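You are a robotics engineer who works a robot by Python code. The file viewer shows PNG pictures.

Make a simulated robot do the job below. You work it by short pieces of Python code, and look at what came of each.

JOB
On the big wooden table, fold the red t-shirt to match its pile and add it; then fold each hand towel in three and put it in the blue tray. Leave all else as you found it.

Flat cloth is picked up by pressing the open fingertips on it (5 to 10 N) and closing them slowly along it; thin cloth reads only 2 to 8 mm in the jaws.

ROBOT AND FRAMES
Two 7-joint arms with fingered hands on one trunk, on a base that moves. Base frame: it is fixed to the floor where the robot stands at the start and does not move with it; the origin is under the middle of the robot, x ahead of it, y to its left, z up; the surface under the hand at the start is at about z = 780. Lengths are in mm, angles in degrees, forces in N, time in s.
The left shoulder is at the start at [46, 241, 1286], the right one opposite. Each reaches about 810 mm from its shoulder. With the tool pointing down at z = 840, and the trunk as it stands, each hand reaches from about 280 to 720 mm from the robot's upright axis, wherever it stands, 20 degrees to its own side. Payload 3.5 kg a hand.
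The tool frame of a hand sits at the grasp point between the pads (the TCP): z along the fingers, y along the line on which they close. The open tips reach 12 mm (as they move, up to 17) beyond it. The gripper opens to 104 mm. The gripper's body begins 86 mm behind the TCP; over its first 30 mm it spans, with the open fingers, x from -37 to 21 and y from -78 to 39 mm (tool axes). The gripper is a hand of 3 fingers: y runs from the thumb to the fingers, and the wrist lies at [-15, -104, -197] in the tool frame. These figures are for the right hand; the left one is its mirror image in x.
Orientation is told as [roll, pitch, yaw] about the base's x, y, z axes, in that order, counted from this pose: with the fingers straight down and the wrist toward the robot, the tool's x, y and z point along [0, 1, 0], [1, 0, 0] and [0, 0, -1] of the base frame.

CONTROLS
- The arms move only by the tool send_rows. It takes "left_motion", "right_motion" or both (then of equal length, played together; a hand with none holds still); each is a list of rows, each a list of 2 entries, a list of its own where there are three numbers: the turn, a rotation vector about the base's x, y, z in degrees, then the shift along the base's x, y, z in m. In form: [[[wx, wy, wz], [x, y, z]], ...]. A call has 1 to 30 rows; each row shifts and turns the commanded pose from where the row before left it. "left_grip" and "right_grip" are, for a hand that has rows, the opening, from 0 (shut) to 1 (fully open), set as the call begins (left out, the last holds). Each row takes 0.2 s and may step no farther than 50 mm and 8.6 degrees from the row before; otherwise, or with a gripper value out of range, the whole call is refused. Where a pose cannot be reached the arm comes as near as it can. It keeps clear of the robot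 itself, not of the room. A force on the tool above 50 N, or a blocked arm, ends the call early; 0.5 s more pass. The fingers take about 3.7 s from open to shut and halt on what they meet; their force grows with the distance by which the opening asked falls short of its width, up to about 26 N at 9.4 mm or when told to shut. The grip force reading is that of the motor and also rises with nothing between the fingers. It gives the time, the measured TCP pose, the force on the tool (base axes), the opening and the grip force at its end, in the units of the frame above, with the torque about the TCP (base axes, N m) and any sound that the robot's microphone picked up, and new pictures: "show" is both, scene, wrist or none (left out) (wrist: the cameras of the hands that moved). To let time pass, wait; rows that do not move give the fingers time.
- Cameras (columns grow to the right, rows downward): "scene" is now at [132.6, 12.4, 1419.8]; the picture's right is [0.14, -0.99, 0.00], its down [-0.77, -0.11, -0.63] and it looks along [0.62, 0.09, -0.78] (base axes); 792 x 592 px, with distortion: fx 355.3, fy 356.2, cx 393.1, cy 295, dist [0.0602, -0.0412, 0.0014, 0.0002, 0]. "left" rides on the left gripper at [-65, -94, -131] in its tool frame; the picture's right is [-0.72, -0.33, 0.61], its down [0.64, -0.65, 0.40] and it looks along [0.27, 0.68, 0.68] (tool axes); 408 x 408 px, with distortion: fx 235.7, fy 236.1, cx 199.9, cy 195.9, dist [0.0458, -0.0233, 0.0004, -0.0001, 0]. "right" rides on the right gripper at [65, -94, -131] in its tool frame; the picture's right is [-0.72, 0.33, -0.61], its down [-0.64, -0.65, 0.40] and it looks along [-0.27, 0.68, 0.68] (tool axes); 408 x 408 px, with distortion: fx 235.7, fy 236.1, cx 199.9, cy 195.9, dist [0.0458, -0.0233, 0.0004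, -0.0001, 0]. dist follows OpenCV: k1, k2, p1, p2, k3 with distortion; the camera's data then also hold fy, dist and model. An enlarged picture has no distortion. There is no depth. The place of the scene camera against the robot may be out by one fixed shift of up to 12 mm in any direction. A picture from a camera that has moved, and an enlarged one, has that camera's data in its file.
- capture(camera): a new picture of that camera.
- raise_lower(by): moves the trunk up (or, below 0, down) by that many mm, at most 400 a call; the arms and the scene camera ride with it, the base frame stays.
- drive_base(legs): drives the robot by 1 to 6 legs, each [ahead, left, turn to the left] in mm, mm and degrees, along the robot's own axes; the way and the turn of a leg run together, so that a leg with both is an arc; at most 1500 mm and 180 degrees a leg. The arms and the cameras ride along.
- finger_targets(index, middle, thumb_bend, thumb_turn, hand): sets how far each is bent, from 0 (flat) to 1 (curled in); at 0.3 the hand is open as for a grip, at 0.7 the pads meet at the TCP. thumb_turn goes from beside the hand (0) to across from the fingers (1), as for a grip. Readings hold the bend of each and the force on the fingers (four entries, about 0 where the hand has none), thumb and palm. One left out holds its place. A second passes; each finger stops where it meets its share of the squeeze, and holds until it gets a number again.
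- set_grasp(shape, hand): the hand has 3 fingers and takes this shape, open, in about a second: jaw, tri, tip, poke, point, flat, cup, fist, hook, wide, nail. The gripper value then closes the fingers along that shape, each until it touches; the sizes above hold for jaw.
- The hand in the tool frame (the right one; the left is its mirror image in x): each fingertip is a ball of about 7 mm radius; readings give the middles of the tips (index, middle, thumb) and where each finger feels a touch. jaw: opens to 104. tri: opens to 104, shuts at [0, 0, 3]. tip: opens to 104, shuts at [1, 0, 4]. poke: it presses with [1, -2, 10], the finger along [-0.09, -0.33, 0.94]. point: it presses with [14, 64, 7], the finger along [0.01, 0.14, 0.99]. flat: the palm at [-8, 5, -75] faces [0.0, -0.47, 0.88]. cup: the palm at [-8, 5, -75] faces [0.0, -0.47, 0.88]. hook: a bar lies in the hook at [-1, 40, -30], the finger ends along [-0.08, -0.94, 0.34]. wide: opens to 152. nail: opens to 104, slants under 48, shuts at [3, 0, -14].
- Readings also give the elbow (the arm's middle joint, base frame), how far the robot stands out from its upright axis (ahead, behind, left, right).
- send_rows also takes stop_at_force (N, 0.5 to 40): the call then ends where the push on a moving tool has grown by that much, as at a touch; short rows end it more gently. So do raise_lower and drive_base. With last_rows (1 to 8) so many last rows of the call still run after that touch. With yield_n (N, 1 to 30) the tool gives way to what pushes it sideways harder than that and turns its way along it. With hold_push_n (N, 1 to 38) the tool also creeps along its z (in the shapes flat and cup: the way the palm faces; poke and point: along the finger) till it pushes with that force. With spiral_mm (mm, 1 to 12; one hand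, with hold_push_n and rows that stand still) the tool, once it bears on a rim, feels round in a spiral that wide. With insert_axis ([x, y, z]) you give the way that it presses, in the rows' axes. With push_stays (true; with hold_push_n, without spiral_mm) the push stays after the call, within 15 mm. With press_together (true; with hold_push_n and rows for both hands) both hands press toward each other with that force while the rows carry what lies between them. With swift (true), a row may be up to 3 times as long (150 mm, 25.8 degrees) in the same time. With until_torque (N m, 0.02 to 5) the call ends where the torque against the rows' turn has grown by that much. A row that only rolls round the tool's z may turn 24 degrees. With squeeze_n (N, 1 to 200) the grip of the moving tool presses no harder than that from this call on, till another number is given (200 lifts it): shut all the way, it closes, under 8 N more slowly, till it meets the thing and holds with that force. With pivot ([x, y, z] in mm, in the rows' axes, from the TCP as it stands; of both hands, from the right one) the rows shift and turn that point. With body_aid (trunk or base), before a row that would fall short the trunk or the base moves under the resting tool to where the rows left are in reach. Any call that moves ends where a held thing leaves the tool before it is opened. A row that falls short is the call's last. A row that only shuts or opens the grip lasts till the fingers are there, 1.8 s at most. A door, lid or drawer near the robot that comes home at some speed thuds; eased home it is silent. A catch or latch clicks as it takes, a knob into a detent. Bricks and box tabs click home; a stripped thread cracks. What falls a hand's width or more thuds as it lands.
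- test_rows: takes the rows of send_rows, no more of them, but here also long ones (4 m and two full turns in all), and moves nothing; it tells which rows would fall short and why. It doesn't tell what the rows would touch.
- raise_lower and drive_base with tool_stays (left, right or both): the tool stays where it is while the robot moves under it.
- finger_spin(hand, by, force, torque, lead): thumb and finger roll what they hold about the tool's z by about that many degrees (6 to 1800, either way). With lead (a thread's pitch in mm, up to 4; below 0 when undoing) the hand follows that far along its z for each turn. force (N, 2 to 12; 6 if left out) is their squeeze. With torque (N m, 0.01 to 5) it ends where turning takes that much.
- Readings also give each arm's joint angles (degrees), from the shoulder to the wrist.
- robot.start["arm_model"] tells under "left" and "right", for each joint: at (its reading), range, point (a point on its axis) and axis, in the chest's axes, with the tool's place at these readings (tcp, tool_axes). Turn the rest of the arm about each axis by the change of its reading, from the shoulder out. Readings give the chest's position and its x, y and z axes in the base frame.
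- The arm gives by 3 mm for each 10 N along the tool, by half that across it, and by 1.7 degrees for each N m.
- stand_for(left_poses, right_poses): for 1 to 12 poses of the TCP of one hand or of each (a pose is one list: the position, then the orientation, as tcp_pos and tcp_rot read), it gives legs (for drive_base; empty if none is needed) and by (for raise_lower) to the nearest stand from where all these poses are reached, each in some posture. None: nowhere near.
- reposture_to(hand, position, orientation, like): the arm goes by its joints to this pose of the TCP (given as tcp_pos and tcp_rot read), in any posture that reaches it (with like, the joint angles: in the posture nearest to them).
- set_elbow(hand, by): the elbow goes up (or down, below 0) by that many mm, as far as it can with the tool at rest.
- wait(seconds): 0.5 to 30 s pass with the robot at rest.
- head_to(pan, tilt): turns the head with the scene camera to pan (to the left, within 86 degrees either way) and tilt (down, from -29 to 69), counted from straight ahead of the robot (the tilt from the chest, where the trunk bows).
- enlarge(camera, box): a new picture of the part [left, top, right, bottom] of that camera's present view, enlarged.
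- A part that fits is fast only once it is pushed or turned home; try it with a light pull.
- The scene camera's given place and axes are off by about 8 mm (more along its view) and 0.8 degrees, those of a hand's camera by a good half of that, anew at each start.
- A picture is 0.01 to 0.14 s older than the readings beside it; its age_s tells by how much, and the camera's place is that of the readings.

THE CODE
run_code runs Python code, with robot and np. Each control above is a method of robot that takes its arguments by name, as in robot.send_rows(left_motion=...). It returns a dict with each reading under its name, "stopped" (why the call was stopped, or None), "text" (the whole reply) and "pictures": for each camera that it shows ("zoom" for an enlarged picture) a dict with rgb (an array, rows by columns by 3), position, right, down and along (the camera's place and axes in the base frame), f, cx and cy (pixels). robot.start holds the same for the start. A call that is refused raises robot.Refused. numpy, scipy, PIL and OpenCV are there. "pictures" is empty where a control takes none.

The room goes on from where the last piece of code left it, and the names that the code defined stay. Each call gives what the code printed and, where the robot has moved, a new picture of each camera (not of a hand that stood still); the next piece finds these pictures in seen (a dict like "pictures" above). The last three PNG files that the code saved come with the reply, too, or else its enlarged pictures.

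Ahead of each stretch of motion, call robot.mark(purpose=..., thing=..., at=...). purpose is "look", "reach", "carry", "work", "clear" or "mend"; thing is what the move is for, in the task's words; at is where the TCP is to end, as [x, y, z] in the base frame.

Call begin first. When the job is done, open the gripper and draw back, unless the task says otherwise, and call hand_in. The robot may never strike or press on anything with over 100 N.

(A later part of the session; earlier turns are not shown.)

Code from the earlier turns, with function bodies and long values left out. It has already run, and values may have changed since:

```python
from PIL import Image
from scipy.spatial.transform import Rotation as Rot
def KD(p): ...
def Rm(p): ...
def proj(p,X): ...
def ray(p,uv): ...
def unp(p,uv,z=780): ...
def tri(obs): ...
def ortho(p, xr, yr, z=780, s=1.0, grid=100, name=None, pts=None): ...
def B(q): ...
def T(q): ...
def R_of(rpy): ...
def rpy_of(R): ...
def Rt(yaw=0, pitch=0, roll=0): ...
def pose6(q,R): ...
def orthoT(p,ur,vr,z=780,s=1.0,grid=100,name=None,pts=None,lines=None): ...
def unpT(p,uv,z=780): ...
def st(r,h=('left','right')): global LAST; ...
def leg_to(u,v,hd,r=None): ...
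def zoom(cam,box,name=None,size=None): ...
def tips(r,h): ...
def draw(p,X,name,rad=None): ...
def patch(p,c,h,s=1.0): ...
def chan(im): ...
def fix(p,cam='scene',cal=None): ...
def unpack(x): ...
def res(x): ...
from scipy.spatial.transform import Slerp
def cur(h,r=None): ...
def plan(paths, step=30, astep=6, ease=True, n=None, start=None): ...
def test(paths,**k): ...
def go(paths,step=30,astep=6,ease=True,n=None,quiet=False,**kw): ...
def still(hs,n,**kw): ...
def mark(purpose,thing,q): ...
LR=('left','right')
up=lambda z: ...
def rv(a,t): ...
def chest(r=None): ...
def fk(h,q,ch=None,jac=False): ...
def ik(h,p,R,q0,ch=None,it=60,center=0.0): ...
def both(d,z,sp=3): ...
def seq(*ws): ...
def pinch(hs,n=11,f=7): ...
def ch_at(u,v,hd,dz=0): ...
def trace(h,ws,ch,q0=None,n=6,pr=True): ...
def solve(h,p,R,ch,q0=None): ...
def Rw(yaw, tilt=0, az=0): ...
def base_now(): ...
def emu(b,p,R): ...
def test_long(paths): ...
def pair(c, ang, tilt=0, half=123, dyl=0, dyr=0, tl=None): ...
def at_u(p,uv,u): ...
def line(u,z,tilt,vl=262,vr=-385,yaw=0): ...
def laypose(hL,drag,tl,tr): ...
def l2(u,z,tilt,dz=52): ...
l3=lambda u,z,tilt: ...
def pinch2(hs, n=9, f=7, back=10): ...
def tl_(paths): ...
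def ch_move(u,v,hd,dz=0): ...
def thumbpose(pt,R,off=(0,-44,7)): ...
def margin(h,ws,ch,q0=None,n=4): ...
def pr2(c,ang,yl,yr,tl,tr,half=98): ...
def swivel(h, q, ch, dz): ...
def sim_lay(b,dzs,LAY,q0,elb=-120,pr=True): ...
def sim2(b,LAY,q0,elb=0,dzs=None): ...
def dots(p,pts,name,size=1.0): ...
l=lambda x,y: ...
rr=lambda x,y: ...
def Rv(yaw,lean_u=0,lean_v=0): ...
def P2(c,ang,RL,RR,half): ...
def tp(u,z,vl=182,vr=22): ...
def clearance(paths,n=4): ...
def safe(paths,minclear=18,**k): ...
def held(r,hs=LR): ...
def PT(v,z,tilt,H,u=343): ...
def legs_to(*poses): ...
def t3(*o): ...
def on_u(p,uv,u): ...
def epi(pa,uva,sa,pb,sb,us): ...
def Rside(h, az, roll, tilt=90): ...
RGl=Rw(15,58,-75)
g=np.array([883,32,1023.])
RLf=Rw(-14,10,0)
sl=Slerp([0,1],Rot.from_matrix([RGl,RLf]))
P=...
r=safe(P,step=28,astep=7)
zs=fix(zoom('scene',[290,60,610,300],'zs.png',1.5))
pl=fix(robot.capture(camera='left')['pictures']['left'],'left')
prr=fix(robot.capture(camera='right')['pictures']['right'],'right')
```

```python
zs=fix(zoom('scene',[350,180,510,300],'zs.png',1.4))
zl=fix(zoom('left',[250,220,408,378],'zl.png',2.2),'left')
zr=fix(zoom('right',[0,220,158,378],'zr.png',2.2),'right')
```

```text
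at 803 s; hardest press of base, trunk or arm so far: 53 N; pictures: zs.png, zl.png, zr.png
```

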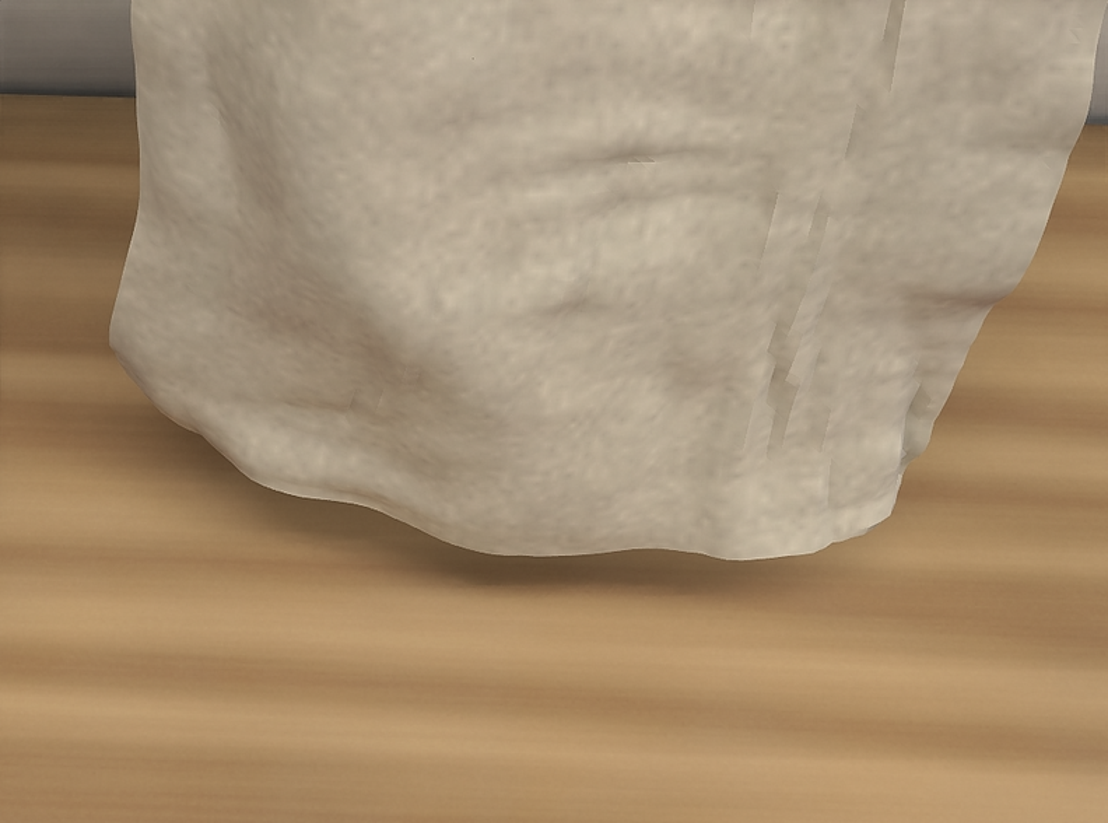

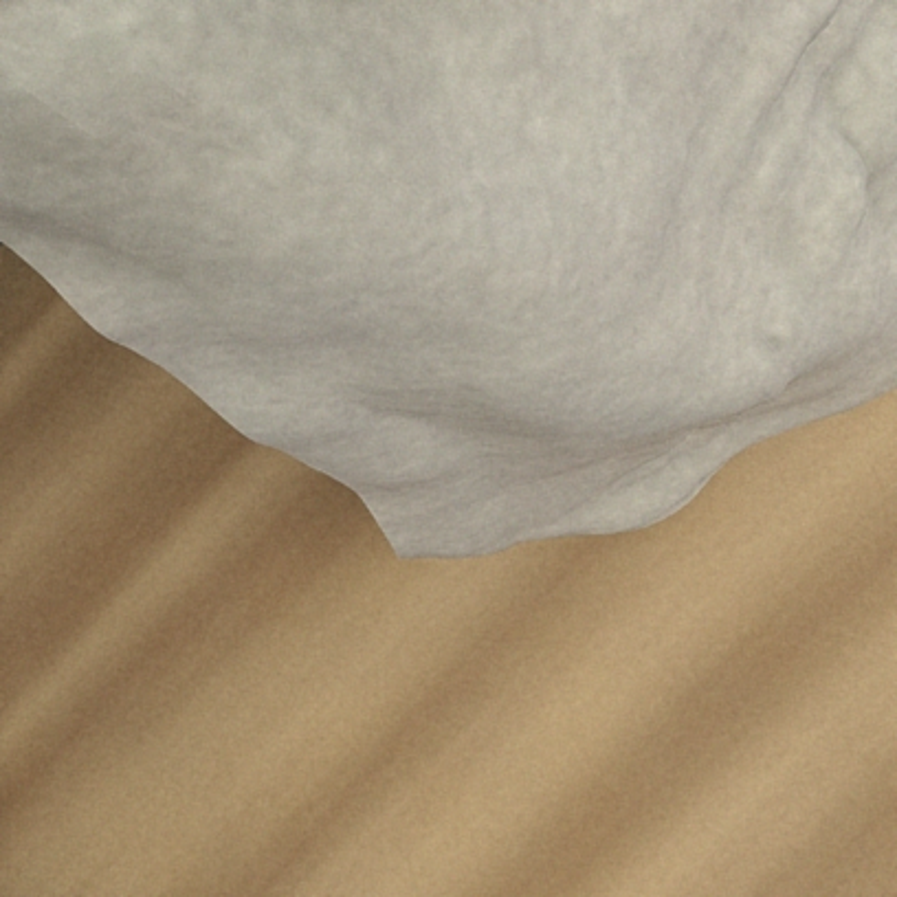

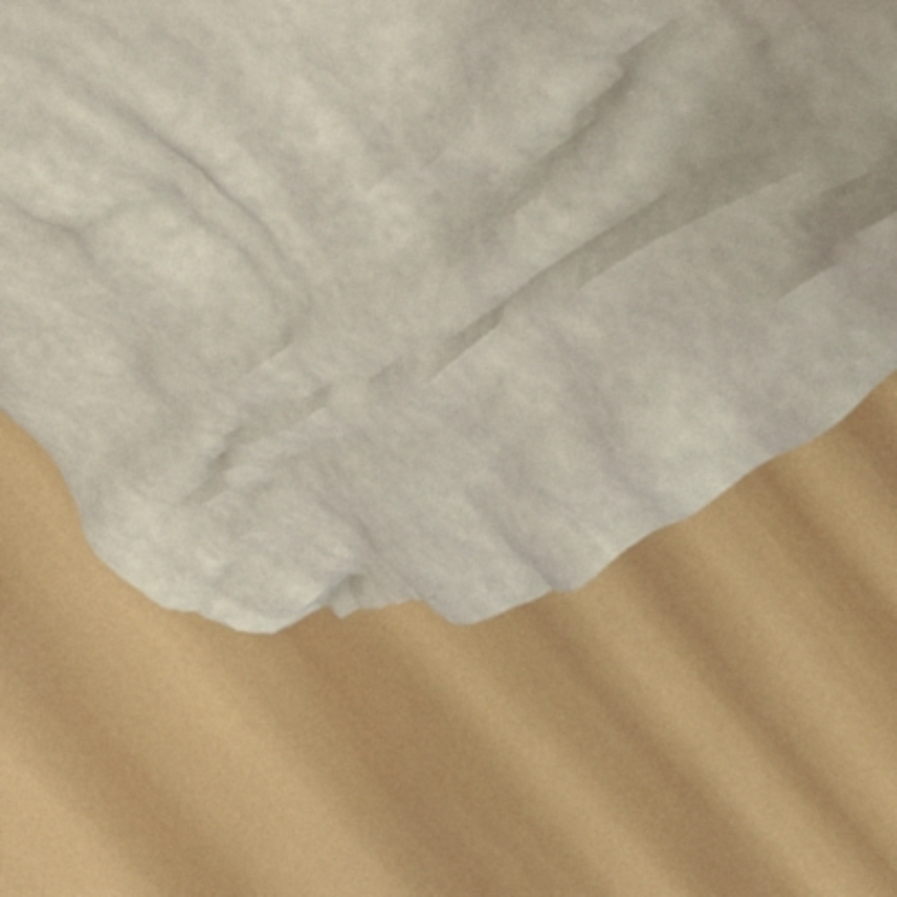

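```python
print(t3((zs,(110,343),1.4),(zl,(397,555),2.2)))
def W(u,z,yl=-14,yr=14,tl=10,half=101,v=130): return pr2((u,v,z),0,yl,yr,tl,tl,half)
for tl in (10,4):
    P=seq(W(1025,1105),W(890,1003,-18,14,10),W(745,888,-25,18,tl),W(650,816,-25,20,tl))
    print(tl,tl_(P),clearance(P)); trace('left',P['left'],chest()); trace('right',P['right'],chest())
```

```text
(array([1051.,  254.,  877.]), [[np.float64(-1.7), np.float64(-0.4)], [np.float64(1.0), np.float64(-1.0)]])
10 left hand would fall short: row 4 (row 4: the arm would meet the robot's body; short by 37.0 mm and 0.0 degrees; the last pose is  (-6, 'left', 'tray', array([ 528.,  568., 1006.]))
    left [1025.  231. 1105.] err 0 q [ 83.  13. -64.  77.  40. -74.  40.] elb [ 723.  477. 1200.]
    left [ 890.  231. 1003.] err 0 q [ 68.  26. -73. 113.  27. -81.  58.] elb [ 680.  540. 1128.]
    left [745. 231. 888.] err 0 q [ 47.  33. -87. 130.   1. -81.  65.] elb [ 604.  568. 1053.]
    left [650. 231. 816.] err 0 q [ 27.  34. -92. 128. -23. -78.  67.] elb [ 520.  568. 1003.]
    right [1025.   29. 1105.] err 0 q [ 77.  35. -57.  92.  45. -75.  36.] elb [ 713. -201. 1185.]
    right [ 890.   29. 1003.] err 0 q [ 59.  49. -62. 125.  30. -77.  57.] elb [ 646. -262. 1133.]
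    right [745.  29. 888.] err 0 q [ 32.  56. -74. 140.  -4. -74.  69.] elb [ 558. -290. 1085.]
    right [650.  29. 816.] err 0 q [ 11.  55. -79. 136. -31. -69.  75.] elb [ 489. -291. 1058.]
4 left hand would fall short: row 4 (row 4: the arm would meet the robot's body; short by 10.0 mm and 0.0 degrees; the last pose is  (0, 'left', 'tray', array([ 542.,  569., 1012.]))
    left [1025.  231. 1105.] err 0 q [ 83.  13. -64.  77.  40. -74.  40.] elb [ 723.  477. 1200.]
    left [ 890.  231. 1003.] err 0 q [ 68.  26. -73. 113.  27. -81.  58.] elb [ 680.  540. 1128.]
    left [745. 231. 888.] err 0 q [ 50.  32. -84. 129.  11. -80.  64.] elb [ 614.  567. 1061.]
    left [650. 231. 816.] err 0 q [ 30.  34. -91. 129. -13. -79.  67.] elb [ 536.  568. 1010.]
    right [1025.   29. 1105.] err 0 q [ 77.  35. -57.  92.  45. -75.  36.] elb [ 713. -201. 1185.]
    right [ 890.   29. 1003.] err 0 q [ 59.  49. -62. 125.  30. -77.  57.] elb [ 646. -262. 1133.]
    right [745.  29. 888.] err 0 q [ 36.  56. -72. 139.   7. -74.  67.] elb [ 570. -289. 1091.]
    right [650.  29. 816.] err 0 q [ 15.  56. -78. 137. -20. -69.  73.] elb [ 503. -292. 1063.]
at 803 s; hardest press of base, trunk or arm so far: 53 N; pictures: scene
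```

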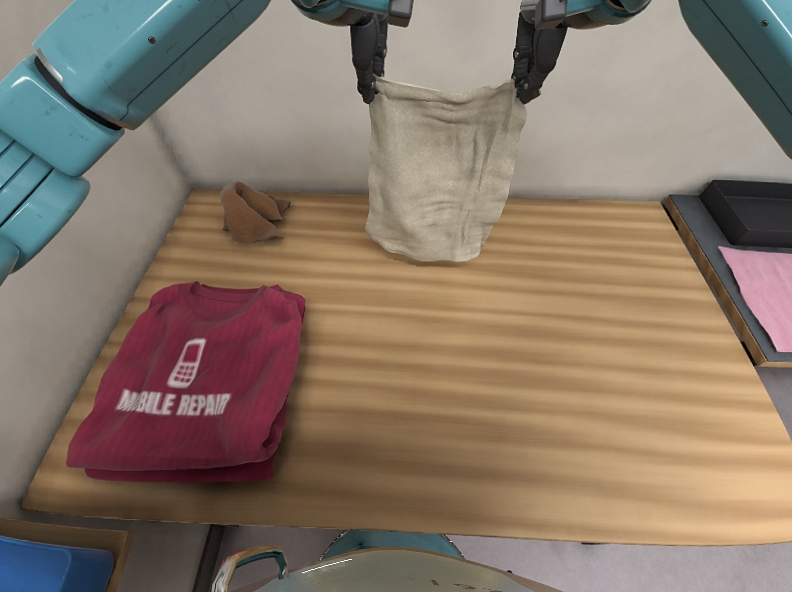

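```python
mark('work','cream hand towel',(665,231,830))
P=seq(W(1025,1105),W(890,1003,-18,14,8),W(765,903,-25,18,4))
print(tl_(P),clearance(P))
r=safe(P,step=28)
for u,z,tl in ((665,830,0),(655,820,-3),(680,840,0)):
    P=seq(W(u,z,-28,20,tl)); print(u,z,tl_(P),clearance(P))
p=fix(robot.capture(camera='scene')['pictures']['scene'])
orthoT(p,(600,1100),(-100,360),z=783,s=2,grid=50,name='o.png')
```

```text
every row is in reach (85, 'left', 'tray', array([ 625.,  565., 1071.]))
t 806.5 stopped None base [335.9, 259.1, 16.0] T [386. 175.] chest [369.8, 271.0, 1252.6]
  left T [764.3 230.5 903.6] rpyT [  1.7  -3.5 -25.1] F [0.7 0.4 0.3] w 0.0 gf 25.9 ff [0.1, 0.0, 0.0, 0.0, 0.0, 0.0] 
     q [51.9, 31.8, -81.1, 127.4, 15.4, -80.6, 61.1] elb [ 624.  563. 1068.]
  right T [764.8  29.1 903. ] rpyT [-0.9 -3.5 18. ] F [-0.1  0.3 -0.7] w 0.0 gf 26.0 ff [0.1, 0.1, 0.0, 0.1, 0.0, 0.0] 
     q [38.3, 55.1, -68.2, 138.3, 13.6, -74.9, 63.6] elb [ 580. -287. 1093.]
665 830 every row is in reach (16, 'left', 'tray', array([ 563.,  573., 1025.]))
655 820 every row is in reach (14, 'left', 'tray', array([ 560.,  573., 1024.]))
680 840 every row is in reach (25, 'left', 'tray', array([ 573.,  572., 1031.]))
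at 807 s; hardest press of base, trunk or arm so far: 53 N; pictures: scene, right, left, o.png
```

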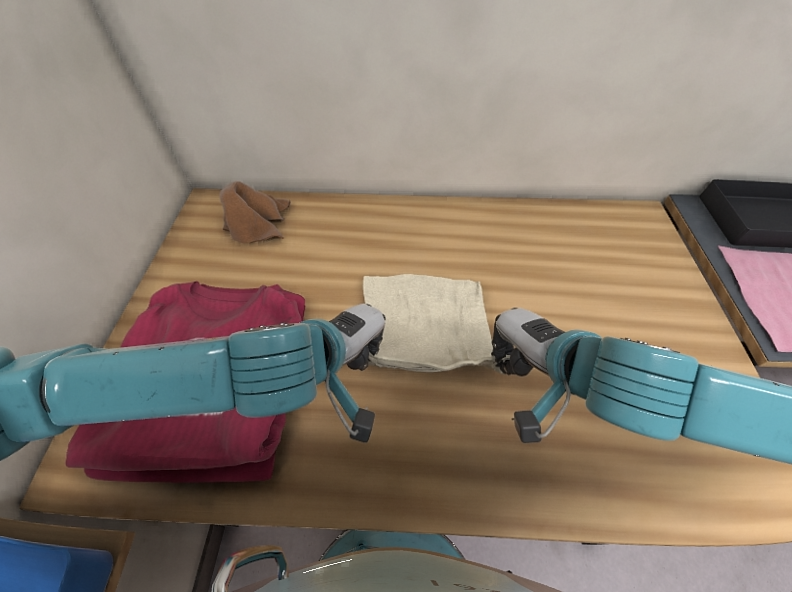

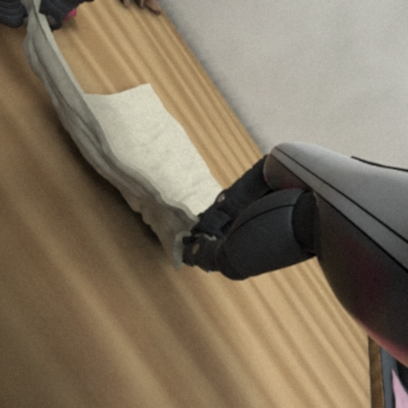

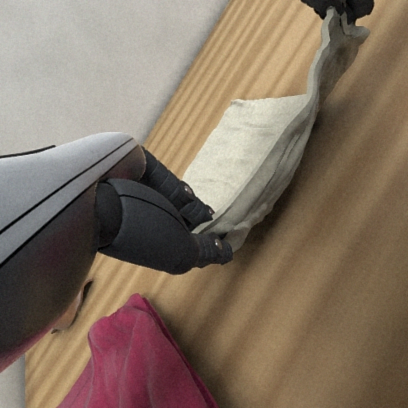

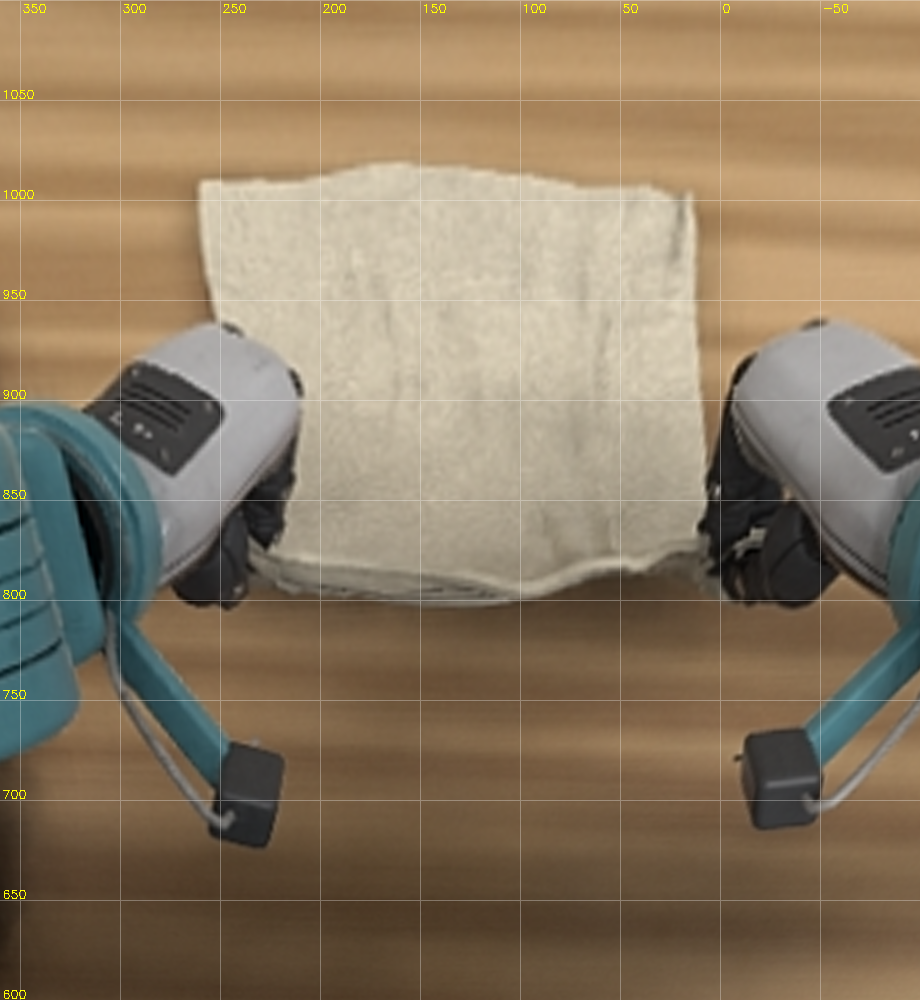

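```python
r=st(robot.set_elbow(hand='left',by=60),['left'])
P=seq(W(700,855,-27,19,1),W(652,820,-28,20,-2)); print(tl_(P),clearance(P))
r=safe(P,step=25,minclear=25)
p=fix(robot.capture(camera='scene')['pictures']['scene'])
orthoT(p,(580,1040),(-100,360),z=783,s=2,grid=50,name='o.png')
```

```text
t 807.8 stopped None base [335.9, 259.1, 16.0] T [386. 175.] chest [369.2, 270.9, 1253.7]
  left T [764.9 229.9 903.3] rpyT [  1.8  -3.7 -25.5] F [ 0.3 -0.1 -0.5] w 0.0 gf 26.1 ff [0.0, 0.0, 0.0, 0.0, 0.1, 0.0] 
     q [69.8, 31.7, -99.7, 127.0, 18.7, -75.2, 76.8] elb [ 667.  566. 1131.]
every row is in reach (49, 'left', 'tray', array([ 592.,  478., 1041.]))
t 810.2 stopped None base [335.9, 259.1, 16.0] T [386. 175.] chest [369.5, 270.9, 1253.3]
  left T [652. 231. 820.] rpyT [ -1.    1.9 -28.1] F [0.7 0.4 0.3] w 0.0 gf 25.6 ff [0.0, 0.0, 0.0, 0.0, 0.0, 0.0] 
     q [56.4, 31.2, -110.9, 129.5, 3.0, -76.7, 83.5] elb [ 629.  562. 1073.]
  right T [652.3  28.7 820. ] rpyT [ 0.3  1.8 20. ] F [ 1.1  0.3 -0.6] w 0.0 gf 25.7 ff [0.0, 0.1, 0.0, 0.0, 0.0, 0.0] 
     q [20.7, 56.0, -78.0, 138.5, -7.6, -71.0, 70.3] elb [ 521. -292. 1068.]
at 810 s; hardest press of base, trunk or arm so far: 53 N; pictures: scene, right, left, o.png
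```

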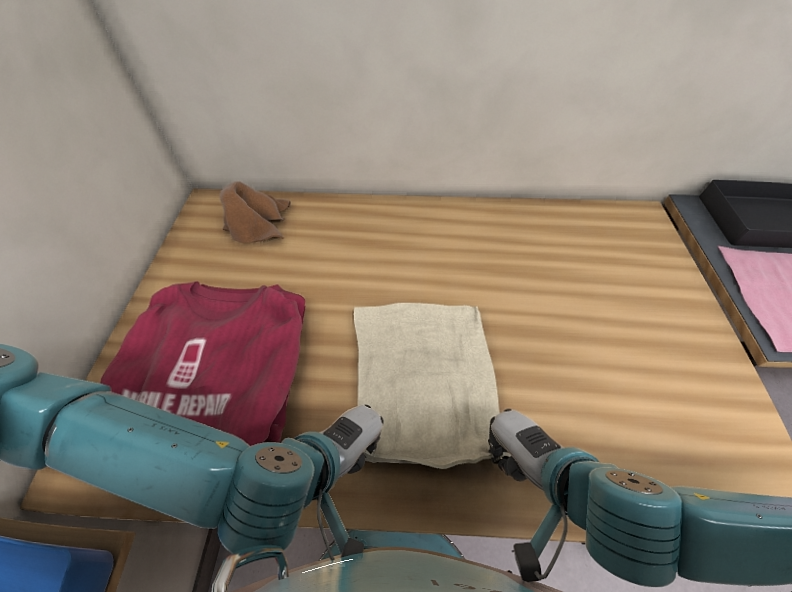

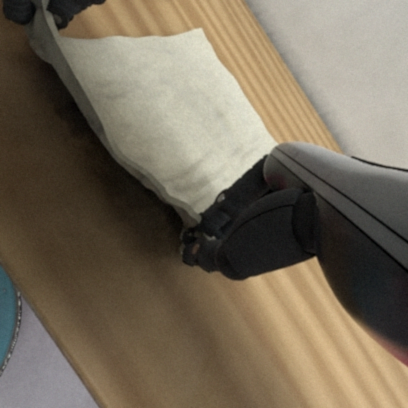

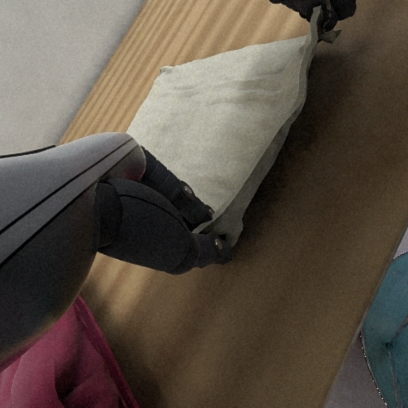

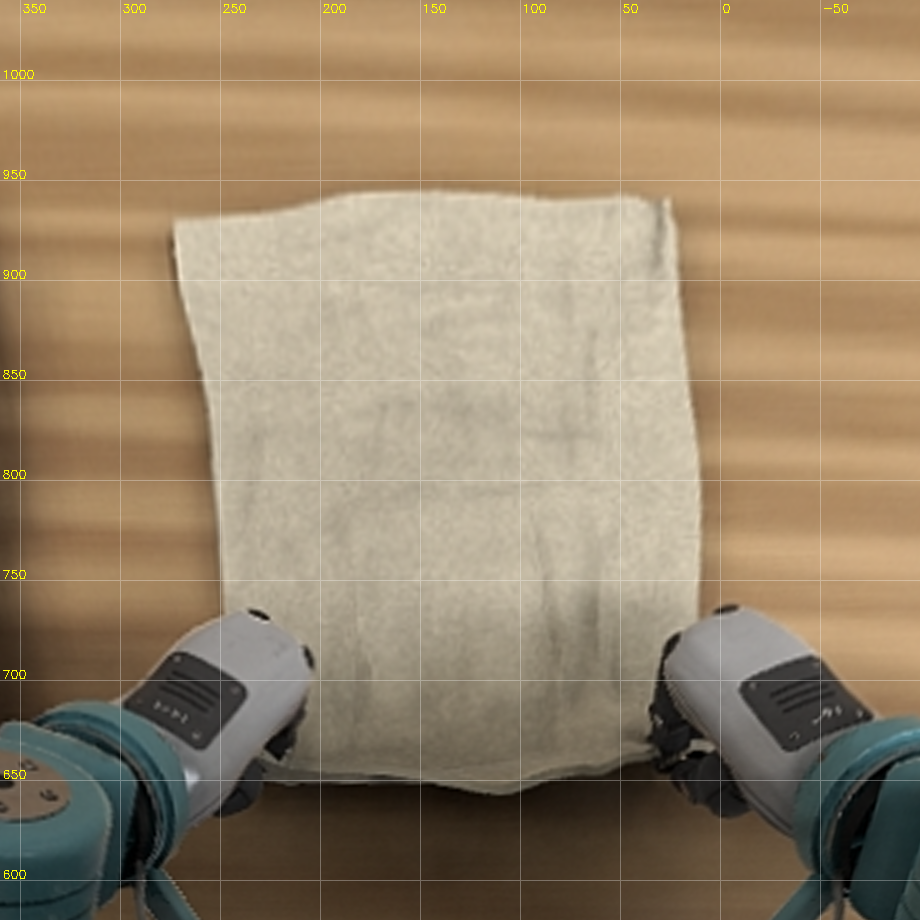

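```python
mark('work','cream hand towel',(804,235,812))
def Wa(u,z,yl,yr,tl,v,ang,half=102): return pr2((u,v,z),ang,yl,yr,tl,tl,half)
P=seq(Wa(666,862,-26,19,-2,130,0),Wa(717,884,-22,17,-6,131,.5),Wa(770,858,-17,15,-14,133,1),Wa(805,812,-13,14,-22,134,1.5))
print(tl_(P),clearance(P))
r=safe(P,step=22)
p=fix(robot.capture(camera='scene')['pictures']['scene'])
orthoT(p,(620,1000),(-60,340),z=788,s=2.2,grid=50,name='o.png')
```

```text
left hand would fall short: row 1 (row 1: the arm would meet the robot's body; short by 37.0 mm and 2.0 degrees; another posture o | right hand would fall short: row 1 (row 1: joint 4 at its end (1 is at the shoulder); short by 8.0 mm and 0.0 degrees; another pos (76, 'left', 'tray', array([ 612.,  474., 1060.]))
Traceback (most recent call last):
  File "code221", line 5, in <module>
    r=safe(P,step=22)
  File "code177", line 21, in safe
    r=_safe0(paths,**k)
  File "code42", line 15, in safe
    if 'every row is in reach' not in t: raise RuntimeError(t)
                                         ^^^^^^^^^^^^^^^^^^^^^
RuntimeError: left hand would fall short: row 1, 2, 3 (row 1: the arm would meet the robot's body; short by 7.0 mm and 0.0 degrees; another posture of the arm reaches the last pose; with body_aid the robot looks for a place from which the rows are in reach)
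right hand would fall short: row 3 (row 3: joint 4 at its end (1 is at the shoulder); short by 14.0 mm and 1.0 degrees; another posture of the arm reaches the last pose; with body_aid the robot looks for a place from which the rows are in reach)
left fingertips at the last pose, as now bent (base frame): [[729.0, 408.0, 806.0], [724.0, 425.0, 806.0], [714.0, 413.0, 811.0]]
right fingertips at the last pose, as now bent (base frame): [[776.0, 223.0, 808.0], [782.0, 207.0, 809.0], [770.0, 213.0, 813.0]]
at 810 s; hardest press of base, trunk or arm so far: 53 N; pictures: scene
```

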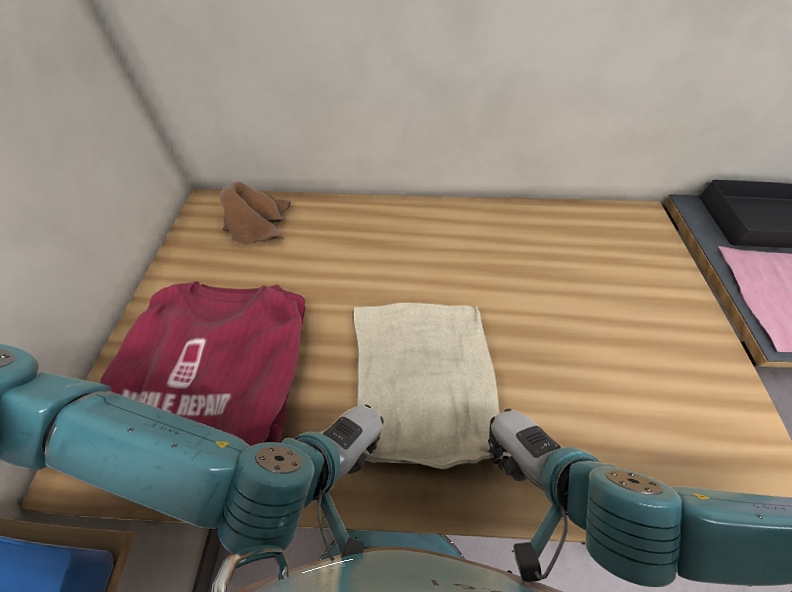

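```python
for t0 in (-8,-12,-16):
    P=seq(Wa(670,860,-28,19,t0,130,0),Wa(718,882,-24,17,t0-3,131,.5),Wa(770,857,-18,15,-18,133,1),Wa(805,812,-13,14,-22,134,1.5))
    t=tl_(P); print(t0,t,clearance(P))
    if 'every row' in t: break
r=safe(P,step=22)
p=fix(robot.capture(camera='scene')['pictures']['scene'])
orthoT(p,(620,1000),(-60,340),z=788,s=2.2,grid=50,name='o.png')
```

```text
-8 every row is in reach (79, 'left', 'tray', array([ 614.,  475., 1062.]))
Traceback (most recent call last):
  File "code222", line 5, in <module>
    r=safe(P,step=22)
  File "code177", line 21, in safe
    r=_safe0(paths,**k)
  File "code42", line 15, in safe
    if 'every row is in reach' not in t: raise RuntimeError(t)
                                         ^^^^^^^^^^^^^^^^^^^^^
RuntimeError: left hand would fall short: row 1, 2 (row 1: the arm would meet the robot's body; short by 4.0 mm and 0.0 degrees; another posture of the arm reaches the last pose; with body_aid the robot looks for a place from which the rows are in reach)
left fingertips at the last pose, as now bent (base frame): [[729.0, 408.0, 806.0], [724.0, 425.0, 807.0], [714.0, 413.0, 812.0]]
right fingertips at the last pose, as now bent (base frame): [[776.0, 223.0, 809.0], [783.0, 207.0, 809.0], [770.0, 213.0, 813.0]]
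at 810 s; hardest press of base, trunk or arm so far: 53 N; pictures: scene
```

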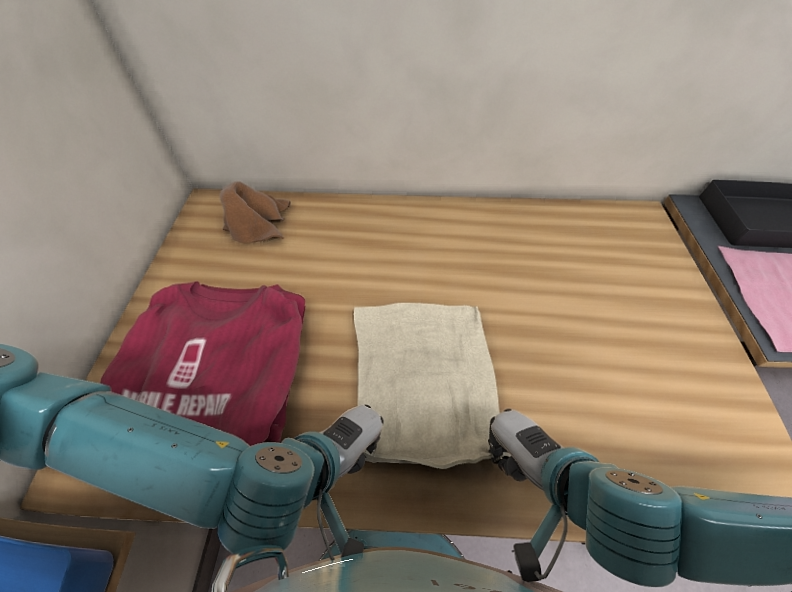

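```python
for t0 in (-12,-15,-18):
    P=seq(Wa(674,856,-29,19,t0,130,0),Wa(719,881,-24,17,t0-2,131,.5),Wa(770,857,-18,15,-19,133,1),Wa(805,812,-13,14,-22,134,1.5))
    t=robot.test_rows(**plan(P,step=22))['text']; print(t0,t[:150],clearance(P))
    if 'every row' in t: break
r=safe(P,step=22)
p=fix(robot.capture(camera='scene')['pictures']['scene'])
orthoT(p,(620,1000),(-60,340),z=788,s=2.2,grid=50,name='o.png')
```

```text
-12 every row is in reach
left fingertips at the last pose, as now bent (base frame): [[729.0, 408.0, 806.0], [724.0, 425.0, 807.0], [714.0, 413.0, 812.0] (81, 'left', 'tray', array([ 617.,  476., 1063.]))
t 812.8 stopped None base [335.9, 259.1, 16.0] T [386. 175.] chest [369.7, 270.9, 1253.0]
  left T [802.  236.1 812. ] rpyT [ -5.7  21.2 -14.2] F [0.1 0.6 0.7] w 0.0 gf 25.5 ff [0.0, 0.1, 0.0, 0.1, 0.0, 0.1] 
     q [68.4, 22.8, -97.3, 93.2, 50.8, -63.0, 66.2] elb [ 682.  522. 1117.]
  right T [807.8  31.8 812.1] rpyT [ 5.4 21.4 15.2] F [ 0.   0.  -1.1] w 0.0 gf 26.4 ff [0.1, 0.1, 0.1, 0.0, 0.0, 0.0] 
     q [45.5, 41.1, -67.2, 103.0, 44.4, -71.2, 47.6] elb [ 628. -231. 1071.]
at 813 s; hardest press of base, trunk or arm so far: 53 N; pictures: scene, right, left, o.png
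```

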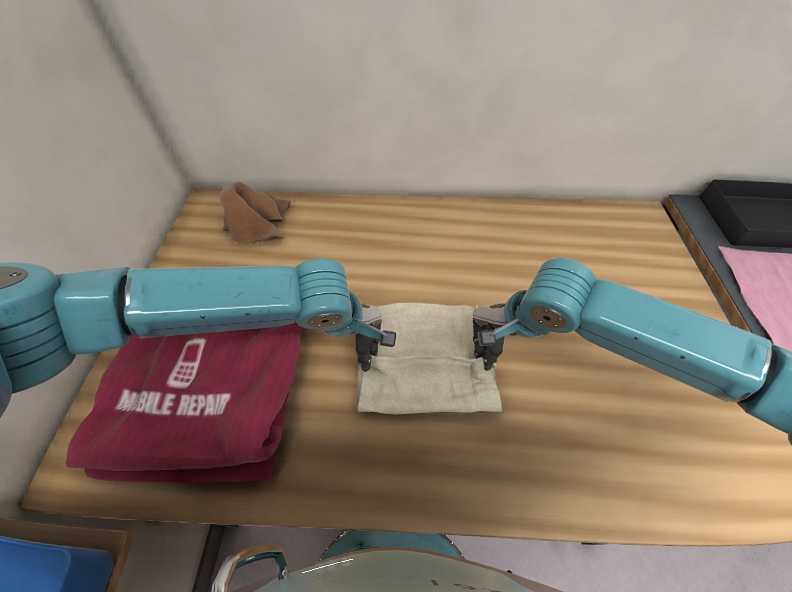

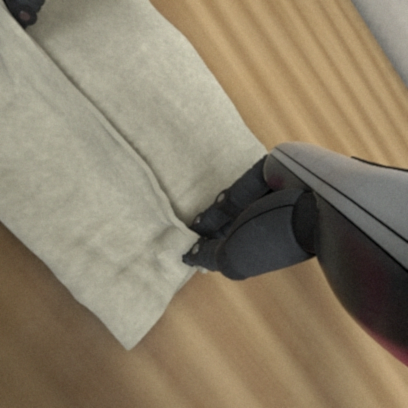

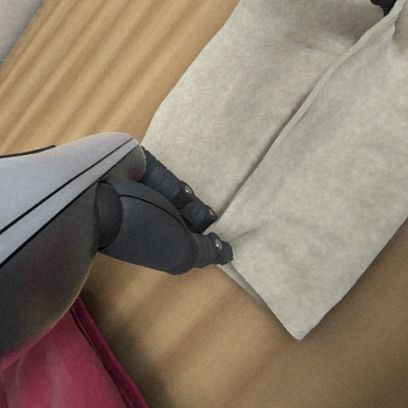

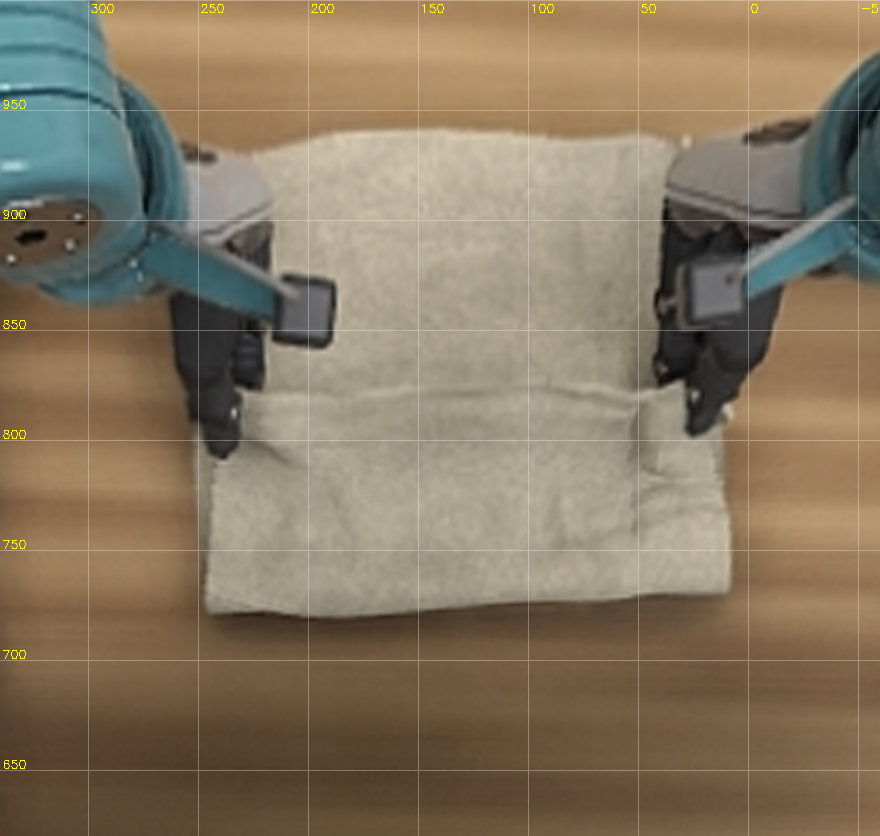

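```python
mark('clear','cream hand towel',(815,236,870))
r=still(LR,4,left_grip=0.3,right_grip=0.3)
r=safe({'left':[((812,238,862),Rw(-16,-18,0))],'right':[((818,30,862),Rw(18,-18,0))]},step=20)
p=fix(robot.capture(camera='scene')['pictures']['scene'])
orthoT(p,(620,1000),(-60,340),z=788,s=2.2,grid=50,name='o.png')
RLs=Rv(-88,2,0); RRs=Rv(92,2,0)
P={'left':[((917,238,850),RLs),((917,238,799),RLs)],'right':[((926,59,850),RRs),((926,59,799),RRs)]}
print(tl_(P),clearance(P))
```

```text
t 814.8 stopped None base [335.9, 259.1, 16.0] T [386. 175.] chest [369.6, 270.9, 1253.0]
  left T [802.2 236.4 812.1] rpyT [ -5.7  21.1 -14.1] F [0.2 0.5 0.6] w 32.5 gf 0.1 ff [0.1, 0.0, 0.1, 0.1, 0.0, 0.0] 
     q [68.4, 22.8, -97.3, 93.3, 50.7, -63.0, 66.3] elb [ 681.  522. 1117.]
  right T [807.5  31.8 812.3] rpyT [ 5.3 21.4 15.1] F [-0.2  0.1 -0.7] w 32.5 gf 0.1 ff [0.0, 0.1, 0.1, 0.1, 0.0, 0.1] 
     q [45.4, 41.2, -67.2, 103.1, 44.3, -71.2, 47.7] elb [ 628. -232. 1071.]
t 816.1 stopped None base [335.9, 259.1, 16.0] T [386. 175.] chest [369.5, 270.9, 1253.4]
  left T [812.2 238.3 862.4] rpyT [ -4.8  17.2 -16.2] F [0.6 0.6 0.1] w 32.5 gf 0.1 ff [0.0, 0.0, 0.0, 0.1, 0.0, 0.0] 
     q [72.7, 25.7, -94.9, 100.8, 50.7, -66.9, 66.0] elb [ 686.  538. 1140.]
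  right T [818.8  29.7 862.6] rpyT [ 5.6 16.9 18.6] F [-0.5  0.4 -0.2] w 31.9 gf 0.1 ff [0.0, 0.1, 0.0, 0.0, 0.0, 0.0] 
     q [49.1, 45.1, -65.6, 110.1, 46.9, -72.5, 46.3] elb [ 631. -248. 1093.]
every row is in reach (97, 'left', 'pile', array([921., 343., 997.]))
at 816 s; hardest press of base, trunk or arm so far: 53 N; pictures: scene, right, left, o.png
```

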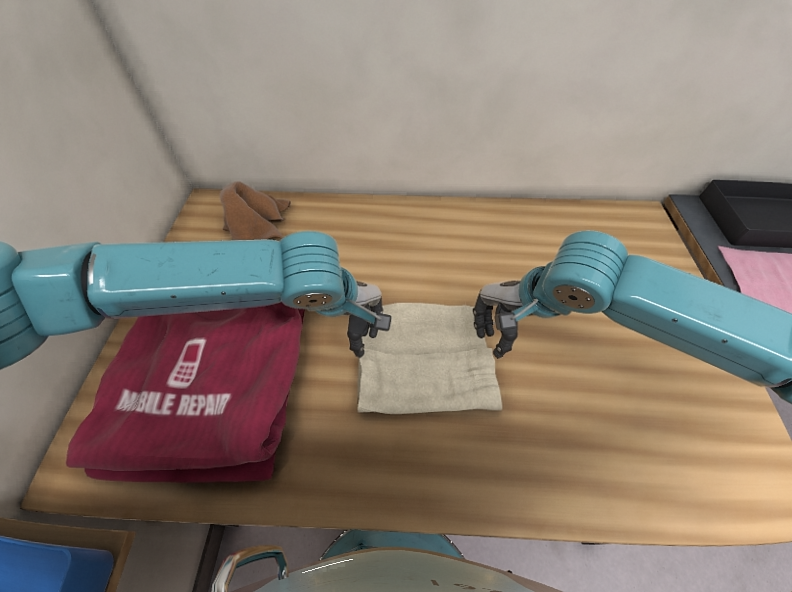

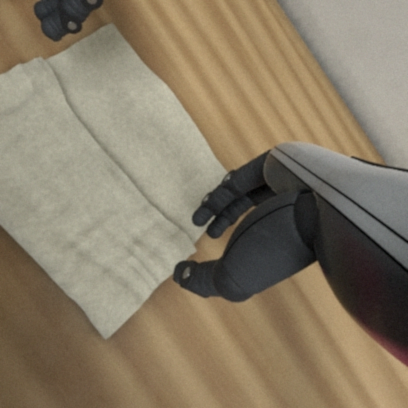

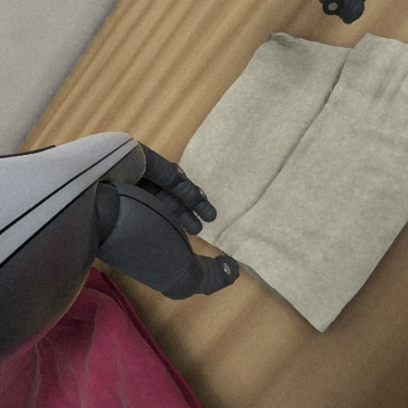

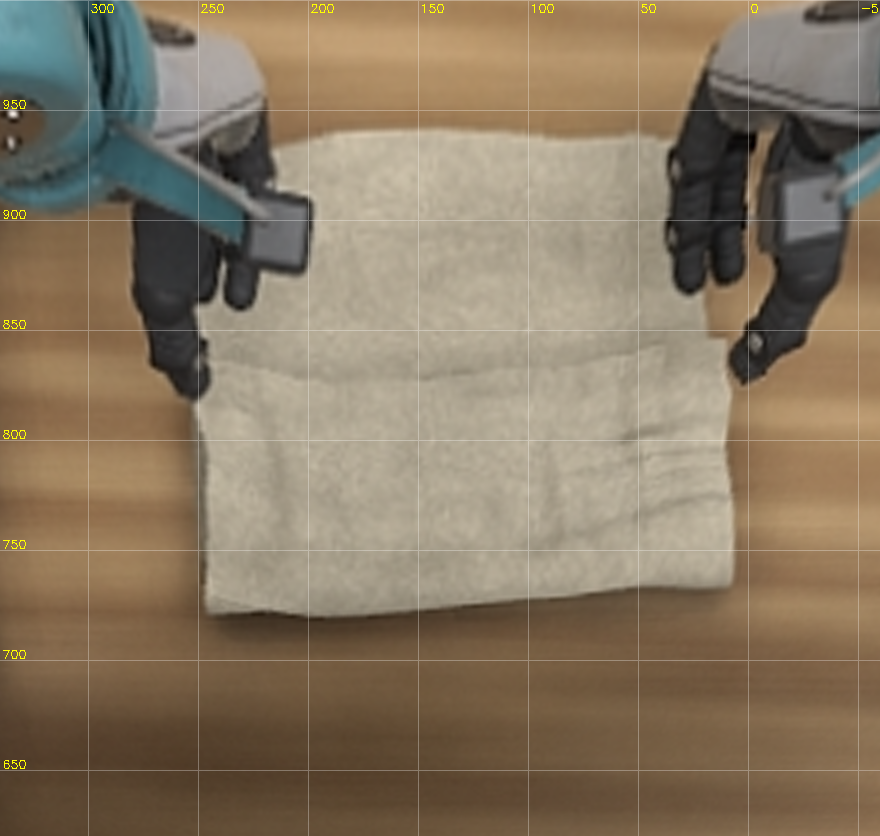

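```python
mark('reach','cream hand towel far edge',(917,238,797))
r=safe({'left':[((917,238,845),RLs)],'right':[((926,59,845),RRs)]},step=25,astep=7.5,left_grip=0.45,right_grip=0.45)
pl=fix(robot.capture(camera='left')['pictures']['left'],'left'); prr=fix(robot.capture(camera='right')['pictures']['right'],'right')
p=fix(robot.capture(camera='scene')['pictures']['scene'])
tl=[T(x) for x in tips(r,'left')]; tr=[T(x) for x in tips(r,'right')]
print(np.round(tl),np.round(tr))
a=orthoT(pl,(840,980),(170,310),z=785,s=4,grid=20,pts=tl); b=orthoT(prr,(850,990),(-10,130),z=785,s=4,grid=20,pts=tr)
Image.fromarray(np.hstack([a,b])).save('a.png')
orthoT(p,(680,1000),(-40,340),z=785,s=2.5,grid=50,name='o.png',pts=tl+tr)
```

```text
t 819.1 stopped None base [335.9, 259.1, 16.0] T [386. 175.] chest [369.5, 271.1, 1253.0]
  left T [917.1 238.5 844.6] rpyT [  2.    0.2 -88.2] F [-0.3  0.2  0.2] w 46.8 gf 0.0 ff [0.0, 0.0, 0.1, 0.0, 0.0, 0.1] 
     q [69.7, 15.9, -84.6, 55.8, 103.5, -52.8, -65.5] elb [ 697.  488. 1125.]
  right T [925.6  59.6 844.6] rpyT [-1.9  0.3 91.8] F [-0.3  0.1 -0.6] w 45.0 gf 0.1 ff [0.0, 0.0, 0.0, 0.1, 0.0, 0.1] 
     q [59.4, 27.6, -63.7, 61.7, 92.9, -64.3, -71.1] elb [ 692. -167. 1098.]
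[[912. 208. 840.]
 [929. 208. 841.]
 [917. 270. 842.]] [[919.  89. 840.]
 [936.  89. 841.]
 [926.  29. 842.]]
at 819 s; hardest press of base, trunk or arm so far: 53 N; pictures: scene, right, left, a.png, o.png
```

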